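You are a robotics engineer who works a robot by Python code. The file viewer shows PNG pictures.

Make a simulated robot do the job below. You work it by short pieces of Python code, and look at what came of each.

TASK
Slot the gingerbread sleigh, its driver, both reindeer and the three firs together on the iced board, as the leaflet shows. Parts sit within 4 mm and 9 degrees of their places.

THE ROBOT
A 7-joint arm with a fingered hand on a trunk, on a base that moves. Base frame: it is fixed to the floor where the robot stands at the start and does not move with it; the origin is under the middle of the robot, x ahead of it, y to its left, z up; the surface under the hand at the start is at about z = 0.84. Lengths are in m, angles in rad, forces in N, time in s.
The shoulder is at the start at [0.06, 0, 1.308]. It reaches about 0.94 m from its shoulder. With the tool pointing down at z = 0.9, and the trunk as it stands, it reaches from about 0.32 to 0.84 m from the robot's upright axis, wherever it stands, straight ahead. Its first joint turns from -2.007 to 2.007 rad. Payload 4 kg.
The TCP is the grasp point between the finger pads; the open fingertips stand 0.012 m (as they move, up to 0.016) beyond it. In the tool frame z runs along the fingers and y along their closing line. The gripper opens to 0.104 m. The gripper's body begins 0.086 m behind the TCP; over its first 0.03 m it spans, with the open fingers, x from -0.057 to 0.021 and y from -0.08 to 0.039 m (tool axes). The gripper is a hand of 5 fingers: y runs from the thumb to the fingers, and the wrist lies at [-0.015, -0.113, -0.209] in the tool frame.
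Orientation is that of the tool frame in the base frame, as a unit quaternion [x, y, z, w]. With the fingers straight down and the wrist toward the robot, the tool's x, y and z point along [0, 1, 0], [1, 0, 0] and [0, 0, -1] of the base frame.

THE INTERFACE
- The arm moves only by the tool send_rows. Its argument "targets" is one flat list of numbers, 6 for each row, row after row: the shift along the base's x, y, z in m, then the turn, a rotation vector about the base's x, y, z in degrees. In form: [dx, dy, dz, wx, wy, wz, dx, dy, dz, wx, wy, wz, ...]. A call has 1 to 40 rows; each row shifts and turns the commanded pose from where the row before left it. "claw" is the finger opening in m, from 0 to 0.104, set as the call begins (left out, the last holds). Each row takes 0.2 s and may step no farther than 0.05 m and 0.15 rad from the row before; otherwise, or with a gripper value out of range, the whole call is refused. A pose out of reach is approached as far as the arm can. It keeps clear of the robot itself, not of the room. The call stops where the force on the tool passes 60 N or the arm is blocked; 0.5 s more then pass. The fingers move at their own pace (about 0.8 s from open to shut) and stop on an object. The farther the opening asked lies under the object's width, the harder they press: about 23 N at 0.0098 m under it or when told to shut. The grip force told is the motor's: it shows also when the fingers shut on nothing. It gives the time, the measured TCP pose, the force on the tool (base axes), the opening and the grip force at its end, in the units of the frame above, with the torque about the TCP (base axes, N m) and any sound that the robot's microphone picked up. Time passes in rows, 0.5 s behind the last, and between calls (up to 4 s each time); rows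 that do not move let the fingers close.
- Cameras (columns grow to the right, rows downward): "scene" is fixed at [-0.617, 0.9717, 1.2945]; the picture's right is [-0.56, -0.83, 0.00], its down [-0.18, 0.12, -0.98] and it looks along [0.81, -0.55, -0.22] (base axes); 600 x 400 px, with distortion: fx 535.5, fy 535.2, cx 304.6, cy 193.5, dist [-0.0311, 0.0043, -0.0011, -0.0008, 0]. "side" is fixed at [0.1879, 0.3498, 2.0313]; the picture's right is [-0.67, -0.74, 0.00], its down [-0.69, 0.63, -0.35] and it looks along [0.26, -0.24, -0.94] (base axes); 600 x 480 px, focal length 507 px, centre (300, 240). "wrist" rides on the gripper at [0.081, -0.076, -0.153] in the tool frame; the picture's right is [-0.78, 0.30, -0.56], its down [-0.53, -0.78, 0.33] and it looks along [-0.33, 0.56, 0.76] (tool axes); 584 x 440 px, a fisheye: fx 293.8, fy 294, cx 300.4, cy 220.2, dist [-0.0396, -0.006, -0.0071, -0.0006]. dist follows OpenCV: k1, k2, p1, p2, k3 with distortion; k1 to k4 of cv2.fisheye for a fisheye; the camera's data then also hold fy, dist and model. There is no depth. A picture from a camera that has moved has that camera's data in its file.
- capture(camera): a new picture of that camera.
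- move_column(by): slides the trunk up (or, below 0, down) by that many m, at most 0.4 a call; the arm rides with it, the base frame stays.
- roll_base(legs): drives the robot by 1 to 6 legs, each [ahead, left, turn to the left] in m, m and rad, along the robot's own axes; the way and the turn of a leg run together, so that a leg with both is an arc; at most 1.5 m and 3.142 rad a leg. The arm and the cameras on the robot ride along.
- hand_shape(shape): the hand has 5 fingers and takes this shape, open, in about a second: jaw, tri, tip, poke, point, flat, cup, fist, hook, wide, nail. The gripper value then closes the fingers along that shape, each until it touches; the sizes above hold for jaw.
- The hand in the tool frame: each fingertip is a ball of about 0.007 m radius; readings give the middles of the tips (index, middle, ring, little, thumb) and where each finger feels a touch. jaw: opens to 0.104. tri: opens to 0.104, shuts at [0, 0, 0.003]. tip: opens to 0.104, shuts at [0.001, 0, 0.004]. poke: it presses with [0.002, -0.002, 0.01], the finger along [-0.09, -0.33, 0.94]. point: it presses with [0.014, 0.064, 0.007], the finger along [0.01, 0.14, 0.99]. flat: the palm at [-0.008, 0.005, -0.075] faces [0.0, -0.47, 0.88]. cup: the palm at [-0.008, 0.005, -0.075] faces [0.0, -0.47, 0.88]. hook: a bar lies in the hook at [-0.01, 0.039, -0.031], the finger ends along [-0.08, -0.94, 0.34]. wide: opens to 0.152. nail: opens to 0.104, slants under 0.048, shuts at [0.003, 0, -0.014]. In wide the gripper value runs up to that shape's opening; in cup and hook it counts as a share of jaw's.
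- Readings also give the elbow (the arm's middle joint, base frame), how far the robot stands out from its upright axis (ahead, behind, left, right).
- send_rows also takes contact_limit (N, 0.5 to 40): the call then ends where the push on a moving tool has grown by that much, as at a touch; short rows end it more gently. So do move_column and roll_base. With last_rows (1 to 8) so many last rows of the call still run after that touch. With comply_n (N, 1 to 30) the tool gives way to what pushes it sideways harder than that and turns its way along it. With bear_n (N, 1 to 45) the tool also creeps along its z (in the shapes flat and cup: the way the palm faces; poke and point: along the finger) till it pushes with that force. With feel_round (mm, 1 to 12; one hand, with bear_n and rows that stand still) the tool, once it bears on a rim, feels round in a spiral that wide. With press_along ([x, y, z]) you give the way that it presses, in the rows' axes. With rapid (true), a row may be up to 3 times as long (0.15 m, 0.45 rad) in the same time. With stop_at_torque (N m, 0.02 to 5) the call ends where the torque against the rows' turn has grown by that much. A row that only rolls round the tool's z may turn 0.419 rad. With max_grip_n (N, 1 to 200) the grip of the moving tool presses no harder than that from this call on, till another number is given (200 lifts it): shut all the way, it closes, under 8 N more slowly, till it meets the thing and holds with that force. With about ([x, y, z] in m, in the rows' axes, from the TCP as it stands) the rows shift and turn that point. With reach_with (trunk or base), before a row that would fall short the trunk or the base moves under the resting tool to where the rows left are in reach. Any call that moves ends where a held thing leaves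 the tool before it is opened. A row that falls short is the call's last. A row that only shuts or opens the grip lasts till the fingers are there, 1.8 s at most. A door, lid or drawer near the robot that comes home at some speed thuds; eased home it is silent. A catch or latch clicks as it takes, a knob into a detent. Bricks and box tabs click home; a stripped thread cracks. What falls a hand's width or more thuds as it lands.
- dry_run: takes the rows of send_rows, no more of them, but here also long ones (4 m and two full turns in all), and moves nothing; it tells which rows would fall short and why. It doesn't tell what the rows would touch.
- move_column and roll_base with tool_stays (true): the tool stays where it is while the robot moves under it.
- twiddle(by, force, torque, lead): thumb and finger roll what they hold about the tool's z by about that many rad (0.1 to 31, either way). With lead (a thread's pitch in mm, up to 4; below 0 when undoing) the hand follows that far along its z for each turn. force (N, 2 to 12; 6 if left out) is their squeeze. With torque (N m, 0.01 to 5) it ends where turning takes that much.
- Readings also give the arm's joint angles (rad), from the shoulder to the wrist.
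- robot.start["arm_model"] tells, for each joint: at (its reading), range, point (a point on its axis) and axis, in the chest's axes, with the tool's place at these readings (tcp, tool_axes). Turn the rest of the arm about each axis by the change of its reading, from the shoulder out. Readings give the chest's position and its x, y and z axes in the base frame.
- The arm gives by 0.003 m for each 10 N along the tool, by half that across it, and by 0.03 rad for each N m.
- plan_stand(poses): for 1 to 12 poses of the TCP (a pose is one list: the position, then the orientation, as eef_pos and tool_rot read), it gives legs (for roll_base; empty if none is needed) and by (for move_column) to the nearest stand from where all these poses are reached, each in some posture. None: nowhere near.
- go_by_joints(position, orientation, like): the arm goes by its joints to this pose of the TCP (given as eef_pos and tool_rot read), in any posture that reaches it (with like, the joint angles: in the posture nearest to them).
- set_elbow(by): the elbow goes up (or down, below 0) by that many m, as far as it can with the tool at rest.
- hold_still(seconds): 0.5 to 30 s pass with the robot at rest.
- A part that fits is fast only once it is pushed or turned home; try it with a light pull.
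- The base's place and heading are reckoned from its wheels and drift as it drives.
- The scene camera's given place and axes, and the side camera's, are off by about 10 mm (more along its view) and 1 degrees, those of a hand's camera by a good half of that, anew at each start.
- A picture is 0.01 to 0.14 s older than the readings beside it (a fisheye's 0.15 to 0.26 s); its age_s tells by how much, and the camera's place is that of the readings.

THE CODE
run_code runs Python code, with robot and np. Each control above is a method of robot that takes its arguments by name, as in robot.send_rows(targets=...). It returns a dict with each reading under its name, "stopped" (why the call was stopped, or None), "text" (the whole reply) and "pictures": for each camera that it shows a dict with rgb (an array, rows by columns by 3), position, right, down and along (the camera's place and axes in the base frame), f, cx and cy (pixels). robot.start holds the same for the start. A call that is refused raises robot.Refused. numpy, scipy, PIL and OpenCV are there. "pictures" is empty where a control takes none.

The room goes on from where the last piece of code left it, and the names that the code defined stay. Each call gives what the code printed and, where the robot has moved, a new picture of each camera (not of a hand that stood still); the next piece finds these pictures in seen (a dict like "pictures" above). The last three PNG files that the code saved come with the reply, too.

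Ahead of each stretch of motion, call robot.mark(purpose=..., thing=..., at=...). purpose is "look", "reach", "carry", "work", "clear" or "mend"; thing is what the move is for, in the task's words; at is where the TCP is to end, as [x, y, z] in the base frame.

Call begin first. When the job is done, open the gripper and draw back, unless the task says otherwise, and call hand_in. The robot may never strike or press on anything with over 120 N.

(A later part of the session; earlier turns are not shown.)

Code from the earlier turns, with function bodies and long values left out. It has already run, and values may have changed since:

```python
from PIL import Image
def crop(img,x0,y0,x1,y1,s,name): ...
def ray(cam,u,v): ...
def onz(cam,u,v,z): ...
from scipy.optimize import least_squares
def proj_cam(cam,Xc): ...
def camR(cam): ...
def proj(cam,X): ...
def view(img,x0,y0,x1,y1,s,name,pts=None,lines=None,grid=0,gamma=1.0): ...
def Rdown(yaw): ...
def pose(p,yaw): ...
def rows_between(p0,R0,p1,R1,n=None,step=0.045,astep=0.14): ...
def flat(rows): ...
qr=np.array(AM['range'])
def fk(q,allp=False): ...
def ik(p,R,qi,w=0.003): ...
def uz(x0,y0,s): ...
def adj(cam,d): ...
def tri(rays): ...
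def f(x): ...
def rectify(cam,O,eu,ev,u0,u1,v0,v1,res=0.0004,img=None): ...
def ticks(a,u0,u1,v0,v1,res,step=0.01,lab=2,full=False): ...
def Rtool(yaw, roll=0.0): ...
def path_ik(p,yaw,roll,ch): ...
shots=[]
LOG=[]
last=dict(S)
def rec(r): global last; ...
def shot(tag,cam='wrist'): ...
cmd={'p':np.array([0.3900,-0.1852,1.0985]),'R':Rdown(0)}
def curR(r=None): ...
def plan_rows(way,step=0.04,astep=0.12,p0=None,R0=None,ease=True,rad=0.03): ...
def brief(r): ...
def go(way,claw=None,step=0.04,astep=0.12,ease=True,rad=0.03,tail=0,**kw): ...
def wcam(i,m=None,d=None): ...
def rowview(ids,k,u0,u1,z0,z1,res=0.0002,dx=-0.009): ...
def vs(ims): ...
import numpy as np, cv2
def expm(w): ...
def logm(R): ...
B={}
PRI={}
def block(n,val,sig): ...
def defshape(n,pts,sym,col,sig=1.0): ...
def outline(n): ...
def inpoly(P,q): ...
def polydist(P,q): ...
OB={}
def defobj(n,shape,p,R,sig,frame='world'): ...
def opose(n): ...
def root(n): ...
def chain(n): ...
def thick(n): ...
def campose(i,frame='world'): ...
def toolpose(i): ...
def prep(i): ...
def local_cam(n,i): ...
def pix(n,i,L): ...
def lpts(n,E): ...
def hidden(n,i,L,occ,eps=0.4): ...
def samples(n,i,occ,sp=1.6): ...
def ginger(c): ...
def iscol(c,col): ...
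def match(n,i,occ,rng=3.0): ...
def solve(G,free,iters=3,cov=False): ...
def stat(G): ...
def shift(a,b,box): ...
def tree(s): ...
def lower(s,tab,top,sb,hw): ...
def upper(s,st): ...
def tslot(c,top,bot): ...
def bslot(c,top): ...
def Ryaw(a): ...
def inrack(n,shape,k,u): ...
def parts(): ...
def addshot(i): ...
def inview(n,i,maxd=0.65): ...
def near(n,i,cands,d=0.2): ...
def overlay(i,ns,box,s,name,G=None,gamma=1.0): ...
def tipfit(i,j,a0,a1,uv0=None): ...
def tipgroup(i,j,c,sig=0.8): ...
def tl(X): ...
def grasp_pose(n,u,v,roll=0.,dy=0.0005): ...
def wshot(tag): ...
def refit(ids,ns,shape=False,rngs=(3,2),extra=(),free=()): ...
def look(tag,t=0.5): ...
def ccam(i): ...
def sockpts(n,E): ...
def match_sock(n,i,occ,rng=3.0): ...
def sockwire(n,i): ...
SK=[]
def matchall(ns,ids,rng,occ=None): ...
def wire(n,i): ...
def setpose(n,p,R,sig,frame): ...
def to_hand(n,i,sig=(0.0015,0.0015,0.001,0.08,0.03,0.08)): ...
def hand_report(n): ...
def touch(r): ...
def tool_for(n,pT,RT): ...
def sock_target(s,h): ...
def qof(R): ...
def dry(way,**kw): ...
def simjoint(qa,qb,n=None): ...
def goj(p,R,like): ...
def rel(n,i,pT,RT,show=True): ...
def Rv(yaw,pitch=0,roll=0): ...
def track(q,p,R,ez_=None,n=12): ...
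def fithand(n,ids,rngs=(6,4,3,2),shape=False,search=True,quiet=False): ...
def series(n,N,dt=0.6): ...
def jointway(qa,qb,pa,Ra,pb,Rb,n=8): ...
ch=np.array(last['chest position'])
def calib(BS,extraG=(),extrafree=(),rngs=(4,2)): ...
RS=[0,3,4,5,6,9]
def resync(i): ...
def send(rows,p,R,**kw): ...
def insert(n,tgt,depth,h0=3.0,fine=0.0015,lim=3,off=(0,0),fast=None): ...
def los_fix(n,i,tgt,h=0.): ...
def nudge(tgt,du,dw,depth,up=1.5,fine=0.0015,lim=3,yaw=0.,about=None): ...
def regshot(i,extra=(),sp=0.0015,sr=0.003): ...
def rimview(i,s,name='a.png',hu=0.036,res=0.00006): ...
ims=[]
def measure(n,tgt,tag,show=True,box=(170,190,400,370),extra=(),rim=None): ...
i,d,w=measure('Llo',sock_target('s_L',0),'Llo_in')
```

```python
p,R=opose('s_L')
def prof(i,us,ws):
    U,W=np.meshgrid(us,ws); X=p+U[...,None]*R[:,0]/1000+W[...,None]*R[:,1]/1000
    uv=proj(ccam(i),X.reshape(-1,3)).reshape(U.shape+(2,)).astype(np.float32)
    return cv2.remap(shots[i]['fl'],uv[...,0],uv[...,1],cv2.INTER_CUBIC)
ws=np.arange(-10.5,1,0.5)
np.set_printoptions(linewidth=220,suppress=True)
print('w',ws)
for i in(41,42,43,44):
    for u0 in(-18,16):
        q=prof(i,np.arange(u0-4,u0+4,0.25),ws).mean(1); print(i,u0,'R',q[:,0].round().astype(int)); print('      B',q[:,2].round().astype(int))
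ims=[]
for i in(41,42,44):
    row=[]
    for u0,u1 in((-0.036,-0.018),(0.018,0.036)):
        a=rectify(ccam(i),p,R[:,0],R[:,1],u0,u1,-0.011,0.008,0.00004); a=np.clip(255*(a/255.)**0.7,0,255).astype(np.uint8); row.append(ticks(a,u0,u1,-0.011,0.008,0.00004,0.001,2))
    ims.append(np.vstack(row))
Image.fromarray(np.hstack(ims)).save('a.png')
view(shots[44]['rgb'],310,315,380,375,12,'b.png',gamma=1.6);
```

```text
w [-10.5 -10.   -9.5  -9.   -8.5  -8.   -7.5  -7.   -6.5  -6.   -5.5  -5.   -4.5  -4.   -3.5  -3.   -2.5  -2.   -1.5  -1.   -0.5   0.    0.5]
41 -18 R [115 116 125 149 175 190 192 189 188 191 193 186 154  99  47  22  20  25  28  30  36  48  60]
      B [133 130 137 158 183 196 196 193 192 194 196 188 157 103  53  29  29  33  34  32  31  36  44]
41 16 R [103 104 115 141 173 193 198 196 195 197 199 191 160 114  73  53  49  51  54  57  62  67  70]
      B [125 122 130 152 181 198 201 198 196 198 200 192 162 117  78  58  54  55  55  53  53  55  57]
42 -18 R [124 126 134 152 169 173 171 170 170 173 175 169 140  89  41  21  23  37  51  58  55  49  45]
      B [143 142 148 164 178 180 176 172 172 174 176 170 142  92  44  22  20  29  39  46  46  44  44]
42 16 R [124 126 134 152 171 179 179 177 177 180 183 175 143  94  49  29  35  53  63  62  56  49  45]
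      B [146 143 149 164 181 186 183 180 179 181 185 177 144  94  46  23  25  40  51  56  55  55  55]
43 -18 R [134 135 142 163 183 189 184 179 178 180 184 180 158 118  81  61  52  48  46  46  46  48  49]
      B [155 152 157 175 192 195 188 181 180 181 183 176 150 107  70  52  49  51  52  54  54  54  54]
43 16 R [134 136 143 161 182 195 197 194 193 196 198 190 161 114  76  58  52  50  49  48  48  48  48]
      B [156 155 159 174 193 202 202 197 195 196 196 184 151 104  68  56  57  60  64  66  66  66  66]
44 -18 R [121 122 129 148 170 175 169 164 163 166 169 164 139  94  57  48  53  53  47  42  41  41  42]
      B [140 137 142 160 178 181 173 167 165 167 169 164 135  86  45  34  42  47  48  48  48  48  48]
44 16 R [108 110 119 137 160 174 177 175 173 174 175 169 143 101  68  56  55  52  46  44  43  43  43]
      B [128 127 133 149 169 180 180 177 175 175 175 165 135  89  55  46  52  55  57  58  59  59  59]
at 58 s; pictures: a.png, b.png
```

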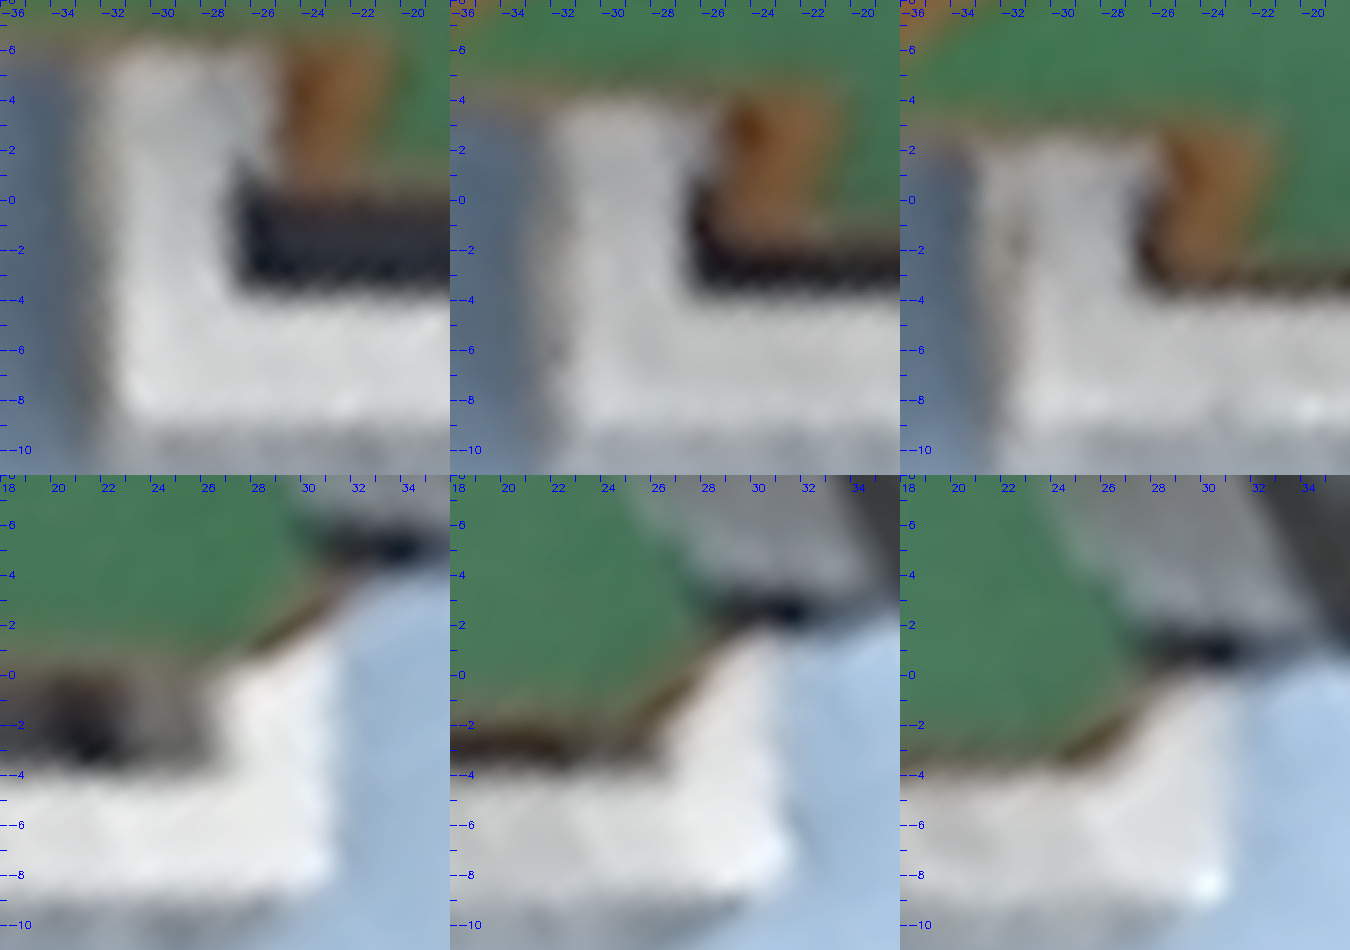

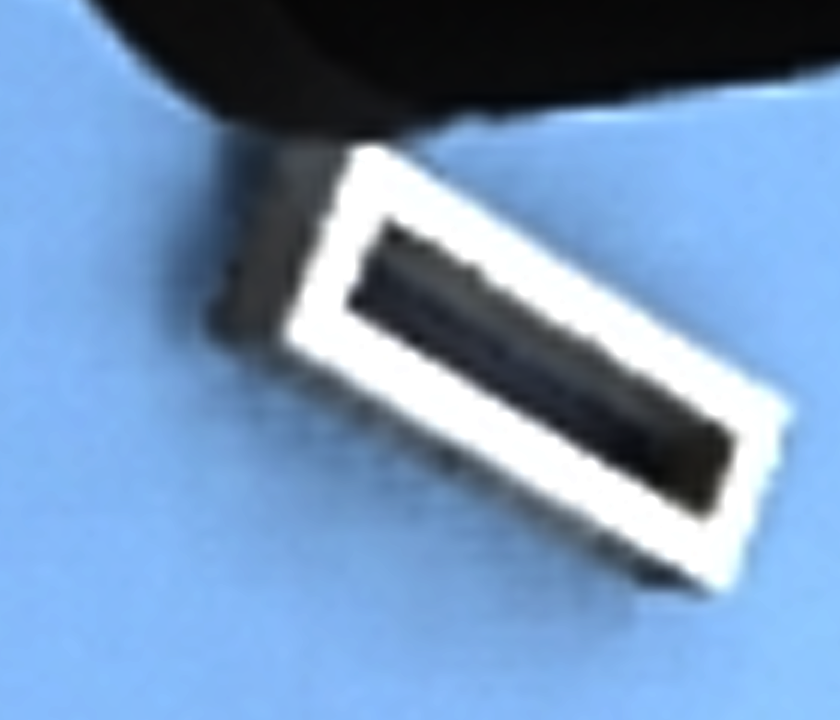

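```python
T_=sock_target('s_L',0)
r=nudge(T_,0.1,0.7,14,yaw=0.45,about=T_[0])
i,d,w=measure('Llo',T_,'Llo_in'); brief(last); rimview(i,'s_L','b.png');
```

```text
t 60.0 pos [0.6257, 0.5706, 0.9148] err [0. 0. 0.] rot err [-0.02 -0.04 -0.34] F [0.2, -0.5, 1.0] T [0.02, 0.0, 0.04] gap 0.0001 grip 6.0 | stopped: stopped in row 7: the force on the tool changed by as much as was asked; the commanded pose now lies on the row's line, as far along as the tool got
     ['touch: [[0.0102, 0.0031, 0.0045], [-0.0079, 0.0008, 0.0033], -, -, [0.0001, -0.0051, 0.004]]', "joints allow a turn about the tool's z of: [0.698, -1.571]", "stopped in row 7: the force on the tool changed by as much as was asked; the commanded pose now lies on the row's line, as far along as the tool got"]
Llo in tool p [11.13  1.31 51.83] rot about u,w,v (deg) [ 0.61  0.11 -6.86]
    Llo@45:323/440 0.17
    board fit 799 0.1 [0.6 0.4 0.4 0.6 1.1 0.1] tool [11.54  0.73 52.89]
REL Llo offset u,w,v mm [-0.04  0.13  1.15] rot deg [-0.18  0.55 -0.66]
t 60.5 pos [0.6243, 0.5709, 0.9153] err [ 0.7 -0.5  0. ] rot err [-0.02 -0.03  0.1 ] F [0.6, -1.0, 1.4] T [-0.01, -0.01, -0.03] gap 0.0001 grip 5.9 | stopped: None
     ['mean force: [-0.3, -0.66, 1.26]', 'touch: [[0.0099, 0.0033, 0.0039], [-0.0071, 0.0008, 0.0041], -, -, [0.0006, -0.0053, 0.0042]]']
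at 61 s; pictures: scene, wrist, side, a.png, b.png
```

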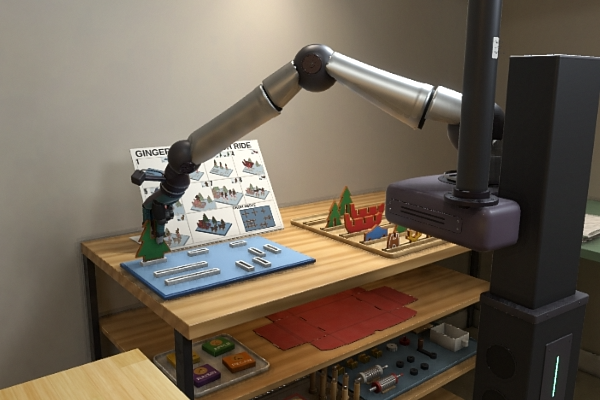

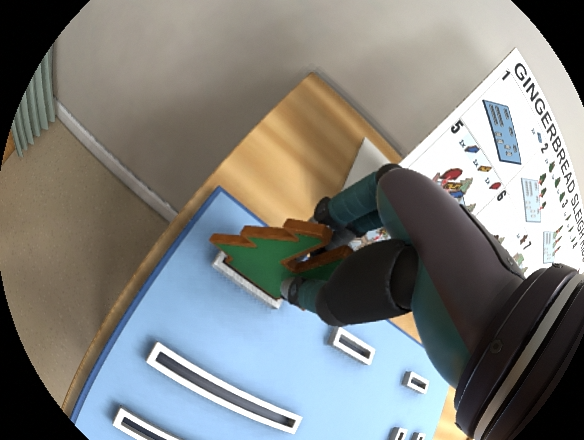

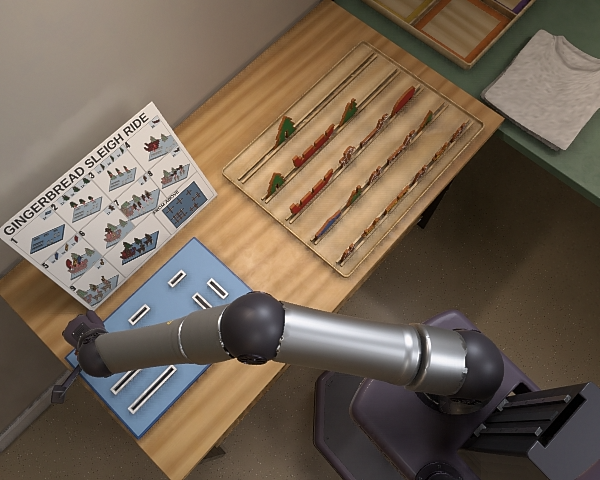

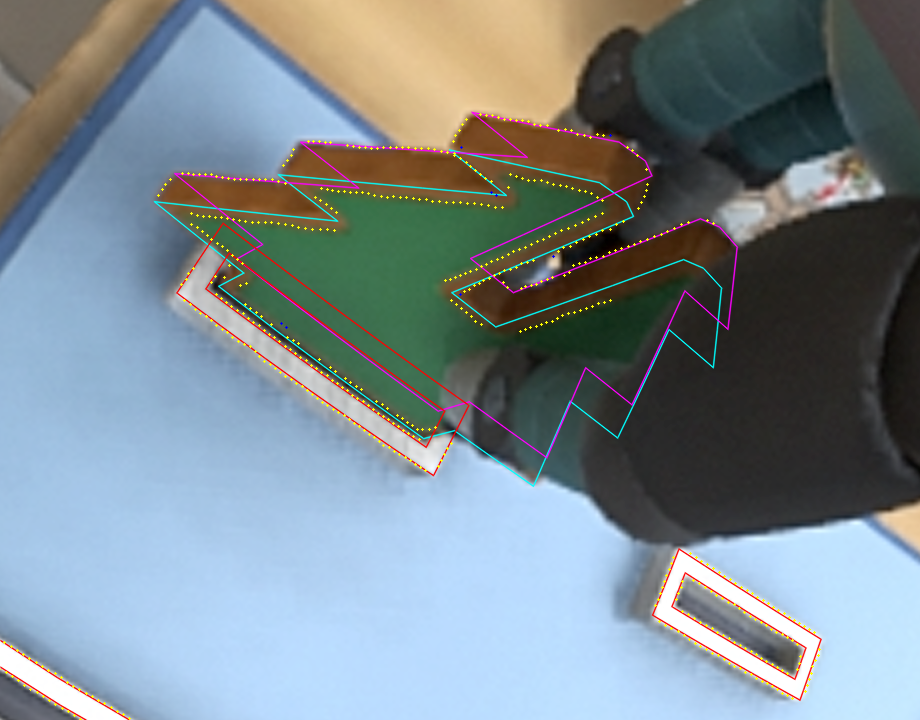

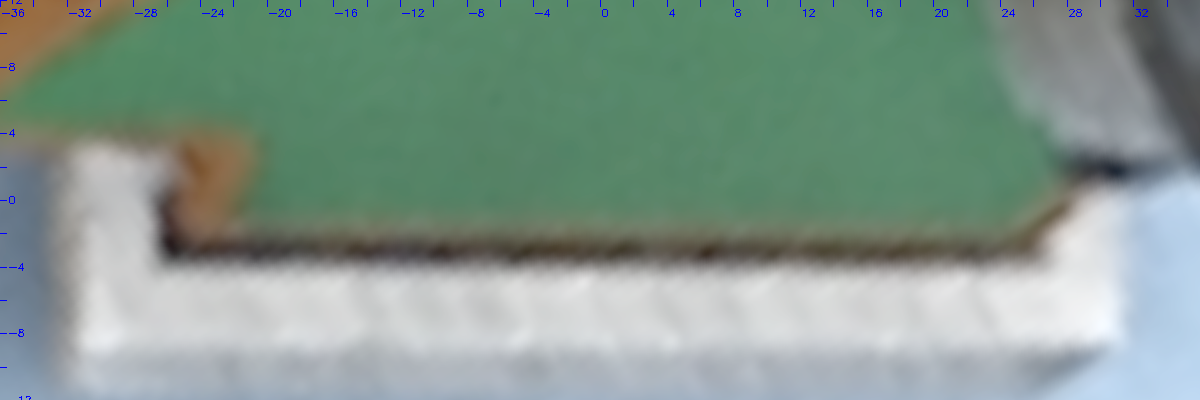

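```python
def meanft(N=12):
    F=[];T=[]
    for k in range(N):
        r=rec(robot.hold_still(seconds=0.5)); F.append(r.get('mean force',r['ft_force'])); T.append(r['ft_torque'])
    return np.mean(F,0),np.mean(T,0),np.std(T,0)/np.sqrt(N)
free=[L_ for L_ in LOG if 22<L_['clock']<51]
F0=np.mean([L_.get('mean force',L_['ft_force']) for L_ in free],0); T0=np.mean([L_['ft_torque'] for L_ in free],0); print(F0.round(2),T0.round(3),len(free))
F,T,sT=meanft(14); print(F.round(2),T.round(3),sT.round(3))
R=opose('s_L')[1]; f=(F-F0)@R; t=(T-T0)@R; z=-0.052
print('force u,w,v',f.round(2),'torque',t.round(3),'contact u (from the TCP) mm',1000*(z*f[0]-t[1])/f[2],'w',1000*(t[0]+z*f[1])/f[2])
```

```text
[-0.05 -0.07 -0.28] [-0.004  0.003 -0.006] 37
[-0.13 -0.17  0.69] [ 0.008  0.004 -0.009] [0.007 0.007 0.006]
force u,w,v [ 0.09 -0.08  0.97] torque [-0.001  0.012 -0.002] contact u (from the TCP) mm -16.914587814782053 w 3.8288514103586304
at 68 s; pictures: scene, wrist, side
```

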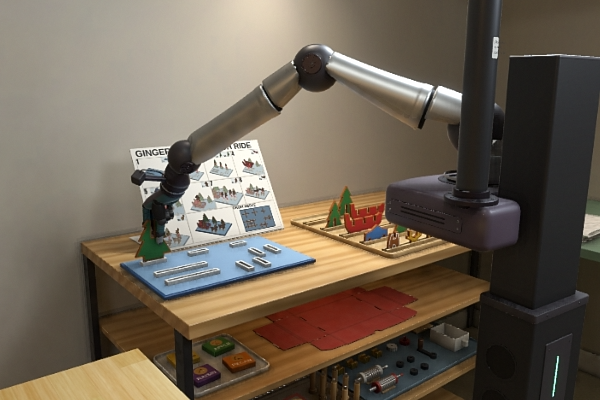

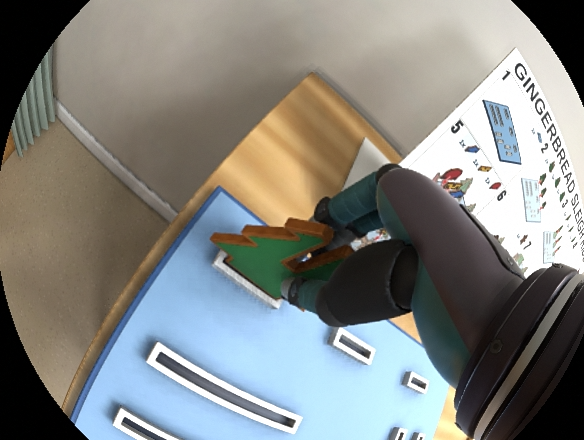

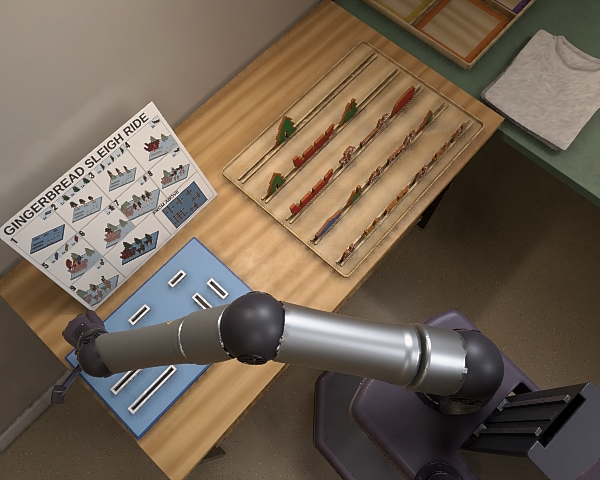

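```python
def sweep(tgt,path,force=2,still=4,**kw):
    """path: list of (du,dw,dyaw,n rows), mm and deg, about the target's middle"""
    RT=tgt[1]; z=RT[:,2]; rows=[]; p=cmd['p'].copy(); R=cmd['R'].copy()
    for du,dw,yw,n in path:
        for k in range(n):
            dR=expm(z*np.radians(yw/n)); sh=RT@np.array([du,dw,0])/1000/n+(dR-np.eye(3))@(p-tgt[0])
            rows.append(list(sh)+list(z*yw/n)); p=p+sh; R=dR@R
    r=rec(robot.send_rows(targets=flat(rows+[[0]*6]*still),bear_n=force,press_along=[float(x) for x in -z],**kw))
    cmd['p']=np.array(r['eef_pos']); cmd['R']=R; brief(r); return r
r=sweep(T_,[(0,-1.0,0.7,5)])
i,d,w=measure('Llo',T_,'Llo_in'); brief(last); rimview(i,'s_L','b.png');
```

```text
t 69.8 pos [0.6227, 0.5725, 0.9079] err [0. 0. 0.] rot err [-0.19  0.12  0.39] F [-0.1, -0.5, -1.0] T [0.01, -0.01, 0.01] gap 0.0 grip 5.7 | stopped: None
     ['mean force: [0.23, 0.2, -0.33]', 'touch: [[0.009, 0.0038, 0.0041], [-0.0079, 0.0025, 0.0035], -, -, [0.0003, -0.0045, 0.0036]]', "joints allow a turn about the tool's z of: [0.698, -1.571]"]
Llo in tool p [11.12  2.41 50.48] rot about u,w,v (deg) [ 1.76  0.09 -6.77]
    Llo@46:336/428 0.14
    board fit 794 0.09 [ 0.2 -0.8  0.9  2.4  0.4 -0.2] tool [12.01 -0.38 47.12]
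REL Llo offset u,w,v mm [ 0.38 -0.18 -3.3 ] rot deg [0.86 0.55 0.43]
t 70.3 pos [0.6228, 0.5724, 0.9078] err [ 0.3  1.5 -1.7] rot err [-0.12  0.02 -0.  ] F [1.0, 0.1, 0.4] T [0.03, 0.01, 0.05] gap 0.0 grip 6.0 | stopped: None
     ['mean force: [0.13, 0.12, 0.28]', 'touch: [[0.0085, 0.0029, 0.0042], [-0.0076, 0.0022, 0.0045], -, -, [0.0005, -0.0051, 0.0036]]']
at 70 s; pictures: scene, wrist, side, a.png, b.png
```

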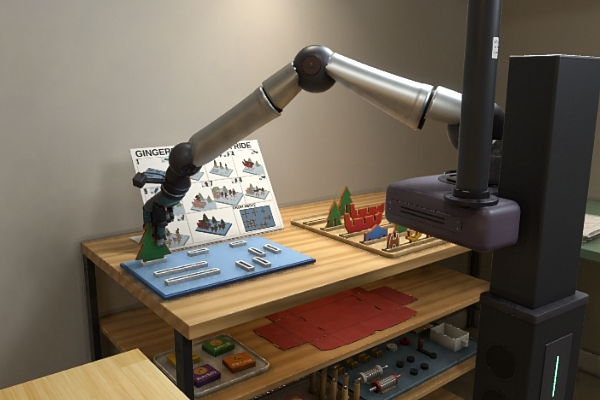

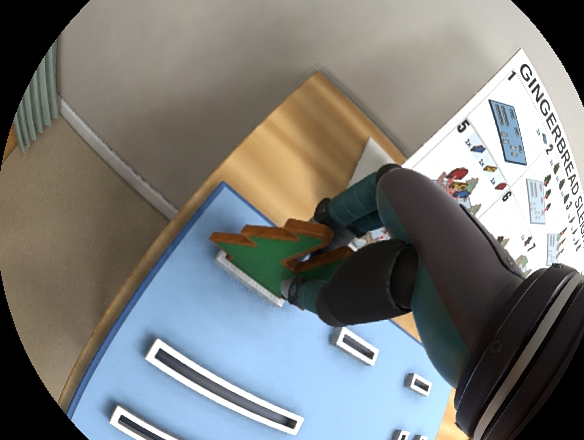

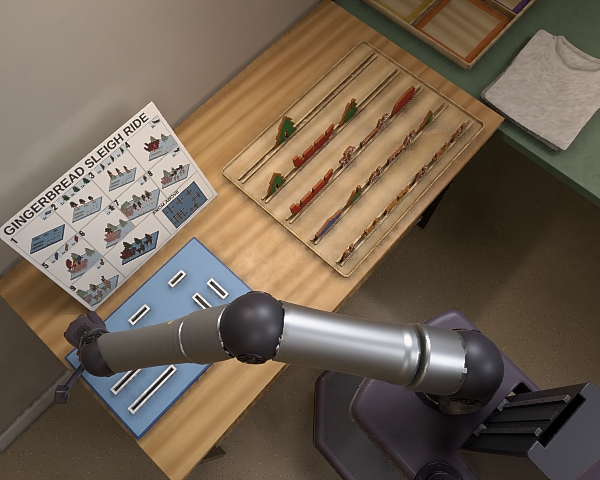

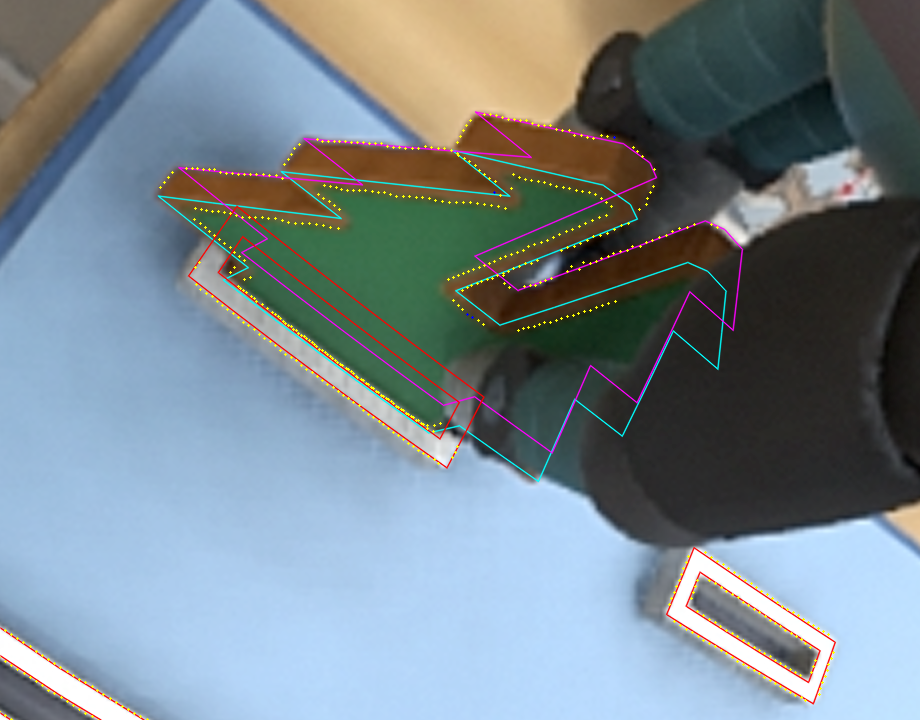

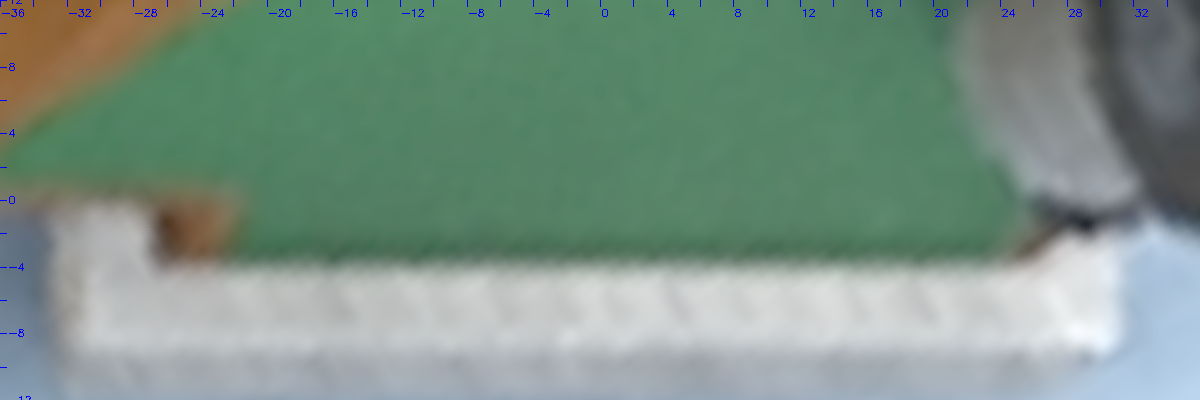

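```python
def down(tgt,mm,fine=0.002,lim=3):
    z=tgt[1][:,2]; k=int(np.ceil(mm/1000/fine)); return send([list(-z*mm/1000/k)+[0,0,0]]*k,cmd['p']-z*mm/1000,cmd['R'],contact_limit=lim)
robot.mark(purpose='work',thing='big fir, lower half: press home',at=list(cmd['p']-[0,0,0.008]))
r=down(T_,12)
r=sweep(T_,[],force=5,still=4)
i,d,w=measure('Llo',T_,'Llo_home'); brief(last)
```

```text
t 71.8 pos [0.6223, 0.5706, 0.9038] err [0. 0. 0.] rot err [-0.12  0.02 -0.  ] F [0.3, -0.1, 1.8] T [0.02, 0.0, 0.0] gap 0.0 grip 5.9 | stopped: stopped in row 5: the force on the tool changed by as much as was asked; the commanded pose now lies on the row's line, as far along as the tool got
     ['touch: [[0.0089, 0.0043, 0.0041], [-0.0085, 0.0021, 0.0047], -, -, [0.0008, -0.0042, 0.0039]]', "joints allow a turn about the tool's z of: [0.698, -1.571]", "stopped in row 5: the force on the tool changed by as much as was asked; the commanded pose now lies on the row's line, as far along as the tool got"]
t 72.8 pos [0.6221, 0.5705, 0.9035] err [0. 0. 0.] rot err [ 0.06 -0.12  0.16] F [0.2, 0.4, 3.8] T [0.03, -0.03, -0.02] gap 0.0 grip 5.5 | stopped: None
     ['mean force: [0.19, 0.7, 2.7]', 'touch: [[0.0086, 0.0039, 0.0039], [-0.008, 0.0019, 0.0043], -, -, [-0.0007, -0.0048, 0.0033]]', "joints allow a turn about the tool's z of: [0.698, -1.571]"]
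Llo in tool p [10.17  2.82 48.69] rot about u,w,v (deg) [ 2.29 -1.19 -5.7 ]
    Llo@47:337/428 0.21
    board fit 775 0.1 [ 0.4  0.2  1.7  1.4 -0.4  0. ] tool [11.62 -0.19 42.68]
REL Llo offset u,w,v mm [ 0.81  0.66 -5.95] rot deg [ 1.58 -0.61  1.51]
t 73.3 pos [0.6223, 0.5705, 0.9033] err [-0.4 -0.8 -1.8] rot err [-0.03 -0.02  0.15] F [-0.2, 0.3, 5.7] T [-0.01, -0.01, 0.01] gap 0.0 grip 5.8 | stopped: None
     ['mean force: [-0.03, 0.63, 3.95]', 'touch: [[0.009, 0.0035, 0.0042], [-0.0081, 0.0011, 0.0047], -, -, [0.0, -0.0056, 0.0038]]']
at 73 s; pictures: scene, wrist, side, a.png
```

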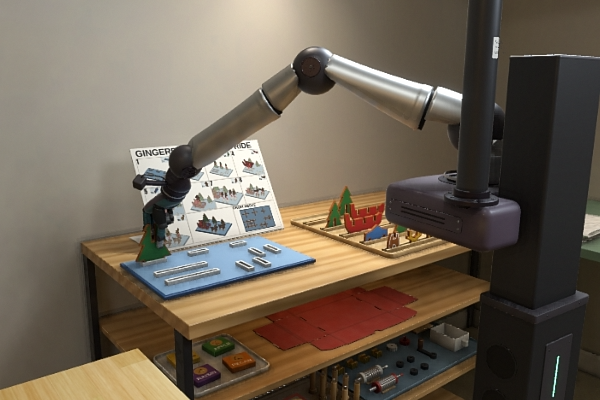

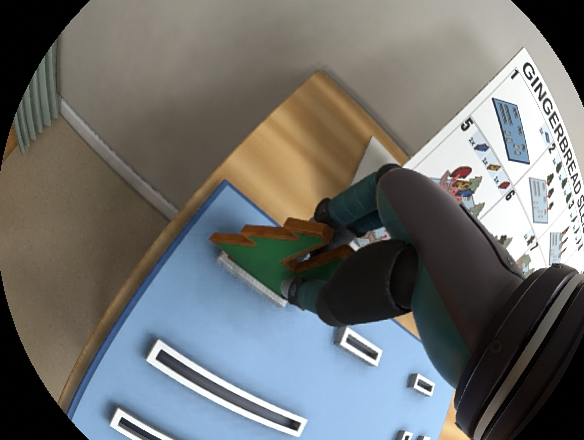

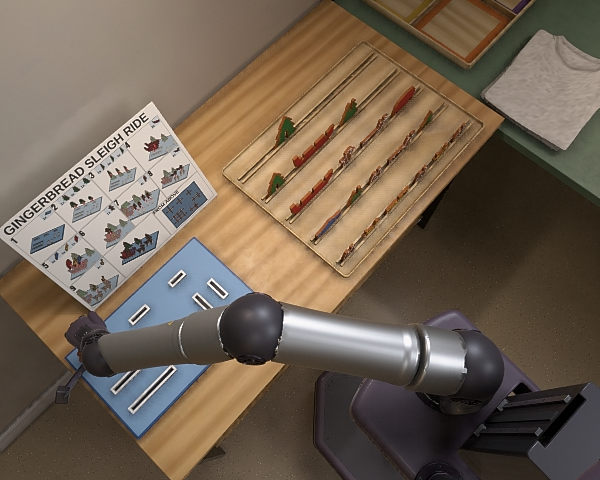

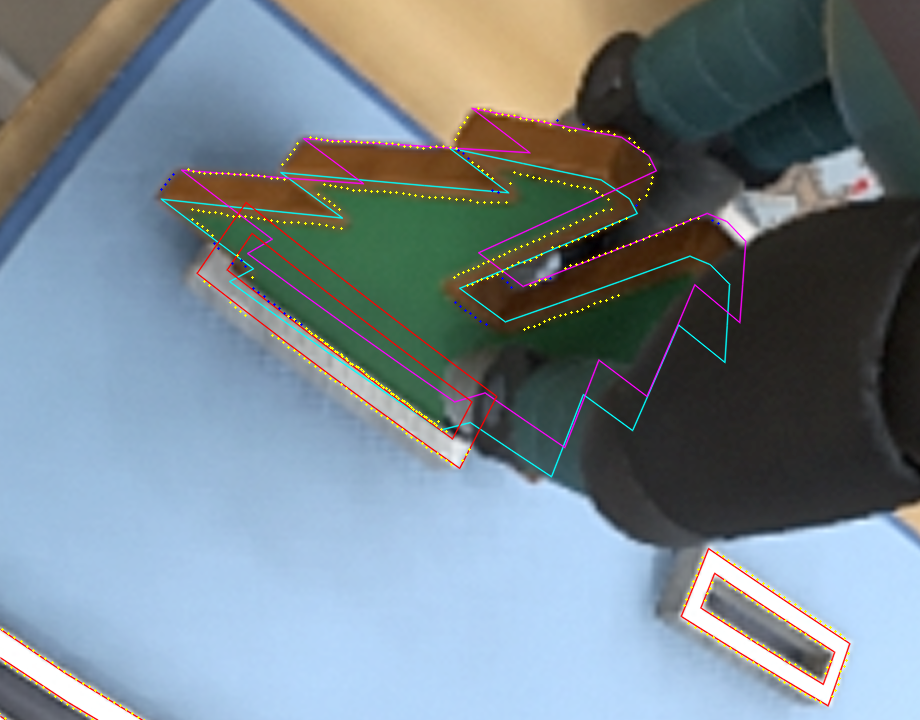

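```python
def to_world(n,p,R,sig=(0.001,0.001,0.0005,0.04,0.01,0.015)):
    P0,R0=opose('board'); setpose(n,(p-P0)@R0,R0.T@R,sig,'board')
placed=[]; TGT={}
def seat(n,tgt,h):
    TGT[n]=(tgt[0]+tgt[1][:,2]*h/1000,tgt[1]); to_world(n,*TGT[n]); placed.append(n)
def check(ns,i,box=None,name='a.png',s=4,shape=()):
    GB=regshot(i,[m for m in placed if m not in ns])
    for rng in(4,3,2):
        G=matchall(ns,[i],rng); solve(G+GB,['po:'+n for n in ns]+['shot%d'%i]+['sh:'+x for x in shape],3)
    for n in ns:
        p,R=opose(n); pT,RT=TGT[n]; print('PLACED',n,'offset',((p-pT)@RT*1000).round(2),'rot',np.degrees(logm(RT.T@R)).round(2))
    print('    ',stat(G))
    if box: overlay(i,ns,box,s,name,G,gamma=0.8)
    return G
def release(claw=0.03):
    r=rec(robot.send_rows(targets=[0]*6,claw=claw)); brief(r); return r
robot.mark(purpose='clear',thing='big fir, lower half',at=[0.622,0.571,0.985])
release(0.03); seat('Llo',T_,-8.3)
p0=cmd['p'].copy()
go([(p0+[0,0,0.085],None)],step=0.03)
i=look('Llo_done'); check(['Llo'],i,(150,180,380,380))
resync(i)
def emul(way,**kw):
    rows,_,_=plan_rows(way,**kw); q=np.array(last['joint angles']); p=cmd['p'].copy(); R=cmd['R'].copy(); lo=q.copy(); hi=q.copy()
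    for r in rows:
        p=p+r[:3]; R=expm(np.radians(r[3:]))@R; q,e=track(q,p,R,n=1); lo=np.minimum(lo,q); hi=np.maximum(hi,q)
    print('emul end',q.round(2),'lo',lo.round(1),'hi',hi.round(1)); return q
YR=5.26+np.degrees(B['po:rack'][5])
g,Rg=grasp_pose('Mlo',6.5,37); print(g,YR)
way=[([0.64,0.40,1.0],Rg),([0.68,0.0,1.0],Rg),(g+[-0.003,0.03,0.10],Rg),(g+[0,0,0.065],Rg)]
dry(way+[(g,Rg)]); emul(way+[(g,Rg)]);
```

```text
t 75.5 pos [0.623, 0.5698, 0.9035] err [ 0.3 -1.5 -1.6] rot err [-0.19 -0.04  0.08] F [0.1, 0.4, -0.2] T [-0.02, -0.01, -0.01] gap 0.0301 grip 0.0 | stopped: None
     ['mean force: [0.14, 0.14, 0.71]', "joints allow a turn about the tool's z of: [0.698, -1.571]"]
t 76.9 pos [0.6217, 0.5725, 0.9862] err [-1.   1.2 -3.9] rot err [-0.19 -0.04 -0.01] F [-0.4, 0.0, 0.5] T [0.03, 0.05, 0.02] gap 0.0299 grip 0.1 | stopped: None
     ["joints allow a turn about the tool's z of: [0.873, -1.571]"]
PLACED Llo offset [ 0.28  0.01 -0.11] rot [0.33 0.21 0.13]
     Llo@48:215/309 0.23
[ 0.69805983 -0.29335991  0.88546539] 5.642652278491735
dry: every row is in reach
emul end [ 0.97  1.6   1.08  0.64 -0.75  0.72 -0.72] lo [-0.7  0.8  0.1  0.6 -1.   0.2 -0.7] hi [ 1.   1.6  1.1  1.6 -0.7  0.8  1.2]
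at 77 s; pictures: scene, wrist, side, a.png
```

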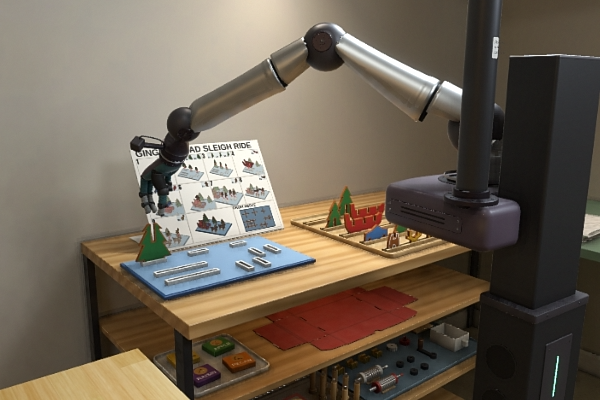

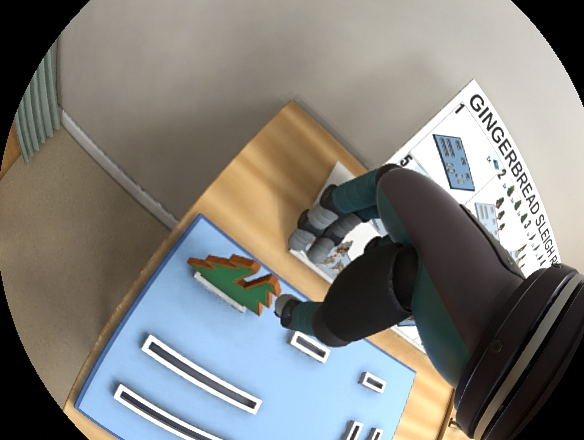

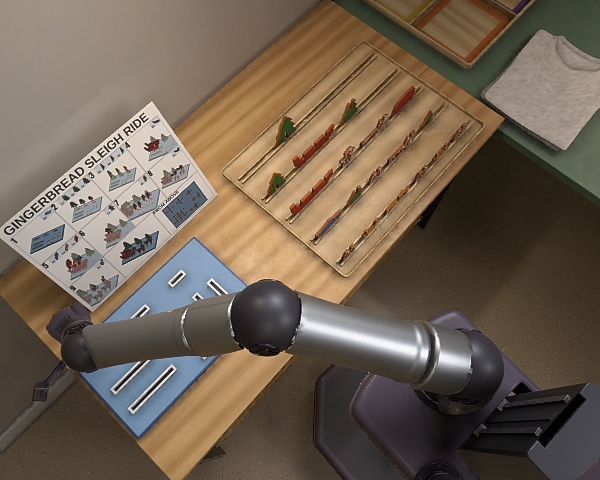

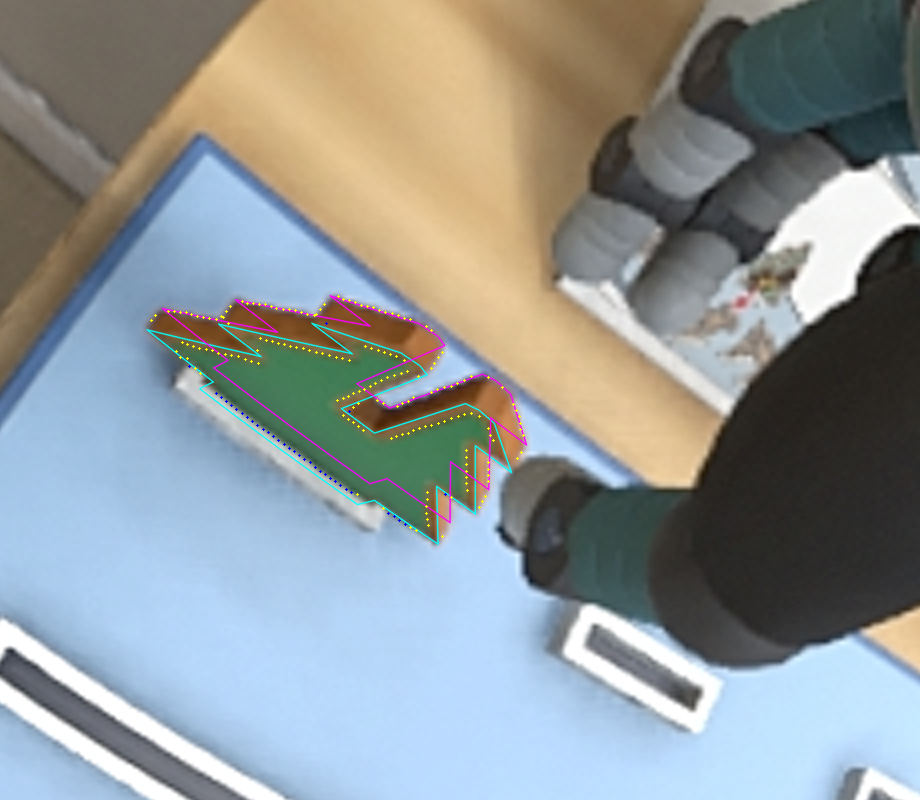

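```python
src=open('vis.py').read()
src=src.replace("        for w in np.linspace(-T/2,T/2,7):","        if m!=n and SH[OB[m]['shape']]['col']=='white': hid|=(np.abs(Y[:,1])<T/2)&(np.abs(Y[:,0])<hi[0]-3)&(Y[:,2]<2.0)\n        for w in np.linspace(-T/2,T/2,7):")
open('vis.py','w').write(src); exec(src)
def ik_up(p,R,qi,j3=0.0):
    def f(q):
        a_,b_=fk(q); return np.r_[a_-(p-ch),0.3*logm(b_@R.T),0.0005*(q-qi),0.01*(q[2]-j3)]
    r=least_squares(f,np.clip(qi,qr[:,0]+1e-3,qr[:,1]-1e-3),bounds=(qr[:,0],qr[:,1])); return r.x,np.linalg.norm(r.fun[:6])
qa=np.array(last['joint angles']); ch=np.array(last['chest position']); print(qa)
pb=g+[0,0.01,0.10]
for qi,j3 in(([0.5,1.3,-0.3,0.8,-2,-0.8,1.9],-0.3),([0.5,1.3,0,0.8,-2,-0.8,1.9],0.0),([0.5,1.3,0.3,0.8,0.7,0.8,-1.2],0.3)):
    qb,e=ik_up(pb,Rg,np.array(qi),j3); print('target',qb.round(2),round(e,4))
    way=jointway(qa,qb,cmd['p'],cmd['R'],pb,Rg,6)
    for p,R in way: print('  ',p.round(3),np.degrees(logm(R@Rtool(5).T)).round(0))
    emul(way+[(g,Rg)])
```

```text
[-0.689  1.107  0.211  0.976 -0.855  0.654  1.107]
target [ 0.56  1.22 -0.3   0.78 -2.17 -0.85  1.89] 0.0
   [0.771 0.457 1.017] [  4. -13.   3.]
   [0.865 0.316 1.042] [  4. -23.   2.]
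   [0.904 0.163 1.052] [  3. -26.   3.]
   [0.89  0.007 1.041] [  0. -23.   5.]
   [ 0.821 -0.146  1.015] [ -1. -14.   5.]
   [ 0.698 -0.283  0.985] [-0.  0.  1.]
emul end [ 1.    1.65  1.25  0.65 -0.96  0.77 -0.67] lo [-0.7  1.1 -0.1  0.6 -1.2  0.  -0.7] hi [ 1.   1.6  1.3  1.  -0.9  0.8  1.2]
target [ 0.67  1.2  -0.    0.78 -2.5  -0.78  1.99] 0.0
   [0.77  0.461 1.021] [  4. -13.   3.]
   [0.865 0.325 1.049] [  5. -23.   2.]
   [0.904 0.175 1.06 ] [  4. -27.   4.]
   [0.89  0.018 1.048] [  2. -24.   6.]
   [ 0.822 -0.139  1.019] [ -0. -14.   5.]
   [ 0.698 -0.283  0.985] [-0.  0.  1.]
emul end [ 1.    1.65  1.25  0.65 -0.96  0.77 -0.67] lo [-0.7  1.1 -0.1  0.6 -1.2  0.  -0.7] hi [ 1.   1.6  1.3  1.  -0.9  0.8  1.2]
target [ 0.79  1.22  0.3   0.78  0.28  0.73 -1.01] 0.0
   [0.702 0.439 0.977] [-3.  6.  5.]
   [0.753 0.299 0.97 ] [-3. 10.  3.]
   [0.778 0.154 0.968] [-2. 12.  3.]
   [0.778 0.007 0.97 ] [ 0. 11.  3.]
   [ 0.752 -0.139  0.976] [1. 7. 2.]
   [ 0.698 -0.283  0.985] [-0. -0.  1.]
emul end [ 0.94  1.54  0.88  0.65 -0.49  0.69 -0.81] lo [-0.7  1.1  0.2  0.6 -0.9  0.7 -0.8] hi [ 1.   1.5  0.9  1.  -0.5  0.8  1.1]
at 77 s; pictures: none, as the robot has not moved
```

```python
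def rackparts(): return [n for n in parts() if chain(n)[-1]=='po:rack']
def survey(n,tag,others=None,box=(170,170,420,400),shape=False,sp=0.0008):
    """picture over the rack: fits the shot and the part; returns shot"""
    i=look(tag); PRI['shot%d'%i]=(PRI['shot%d'%i][0],np.array([sp]*3+[0.0015]*3))
    ns=[m for m in (others or rackparts()) if m in GOOD or m==n]
    for rng in(5,3,2):
        G=matchall(ns,[i],rng); Gold=[q for q in GR if q['n']==n]
        solve(G+Gold,['shot%d'%i,'po:'+n]+(['sh:'+OB[n]['shape']] if shape and rng<5 else []),3)
    print(stat(G),((B['shot%d'%i]-PRI['shot%d'%i][0])*1000).round(1)); print(n,opose(n)[0].round(4),np.degrees(B['po:'+n][3:]).round(2)); resync(i)
    GR.extend(q for q in G if q['n']==n)
    overlay(i,[n],box,4,'a.png',G,gamma=0.8); return i
GOOD=['Lup','Mup','sideB','Mlo','sideA','blue','Slo','Sup']
GR=matchall(GOOD,RS,2)
robot.mark(purpose='reach',thing='middle fir, lower half',at=list(g))
way=[([0.64,0.40,1.0],Rg),([0.68,0.0,1.0],Rg),(g+[-0.002,0.02,0.095],Rg),(g+[0,0,0.06],Rg)]
r=go(way,claw=0.026,rad=0.05); print(r['joint angles'],r['elbow'])
i=survey('Mlo','Mlo_above'); g,Rg=grasp_pose('Mlo',6.5,37); print(g,cmd['p'])
```

```text
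t 83.4 pos [0.6989, -0.2945, 0.9412] err [ 0.8 -1.1 -4.3] rot err [0.07 0.25 0.11] F [0.8, 0.4, -0.9] T [0.0, 0.01, -0.01] gap 0.0281 grip 0.1 | stopped: None
     ["joints allow a turn about the tool's z of: [1.92, -0.349]"]
[1.0, 1.485, 1.077, 0.724, -0.747, 0.764, -0.656] [0.2683, -0.2043, 1.2399]
Lup@49:265/305 0.11 Mup@49:28/33 0.20 sideB@49:269/300 0.14 Mlo@49:175/241 0.23 sideA@49:15/15 0.48 [-0.7 -0.6  0.1 -0.5 -0.3  0. ]
Mlo [ 0.6971 -0.2867  0.8445] [ 0.4  -0.03  0.03]
[ 0.69800484 -0.29317816  0.88546212] [ 0.69818555 -0.29457961  0.94209821]
at 84 s; pictures: scene, wrist, side, a.png
```

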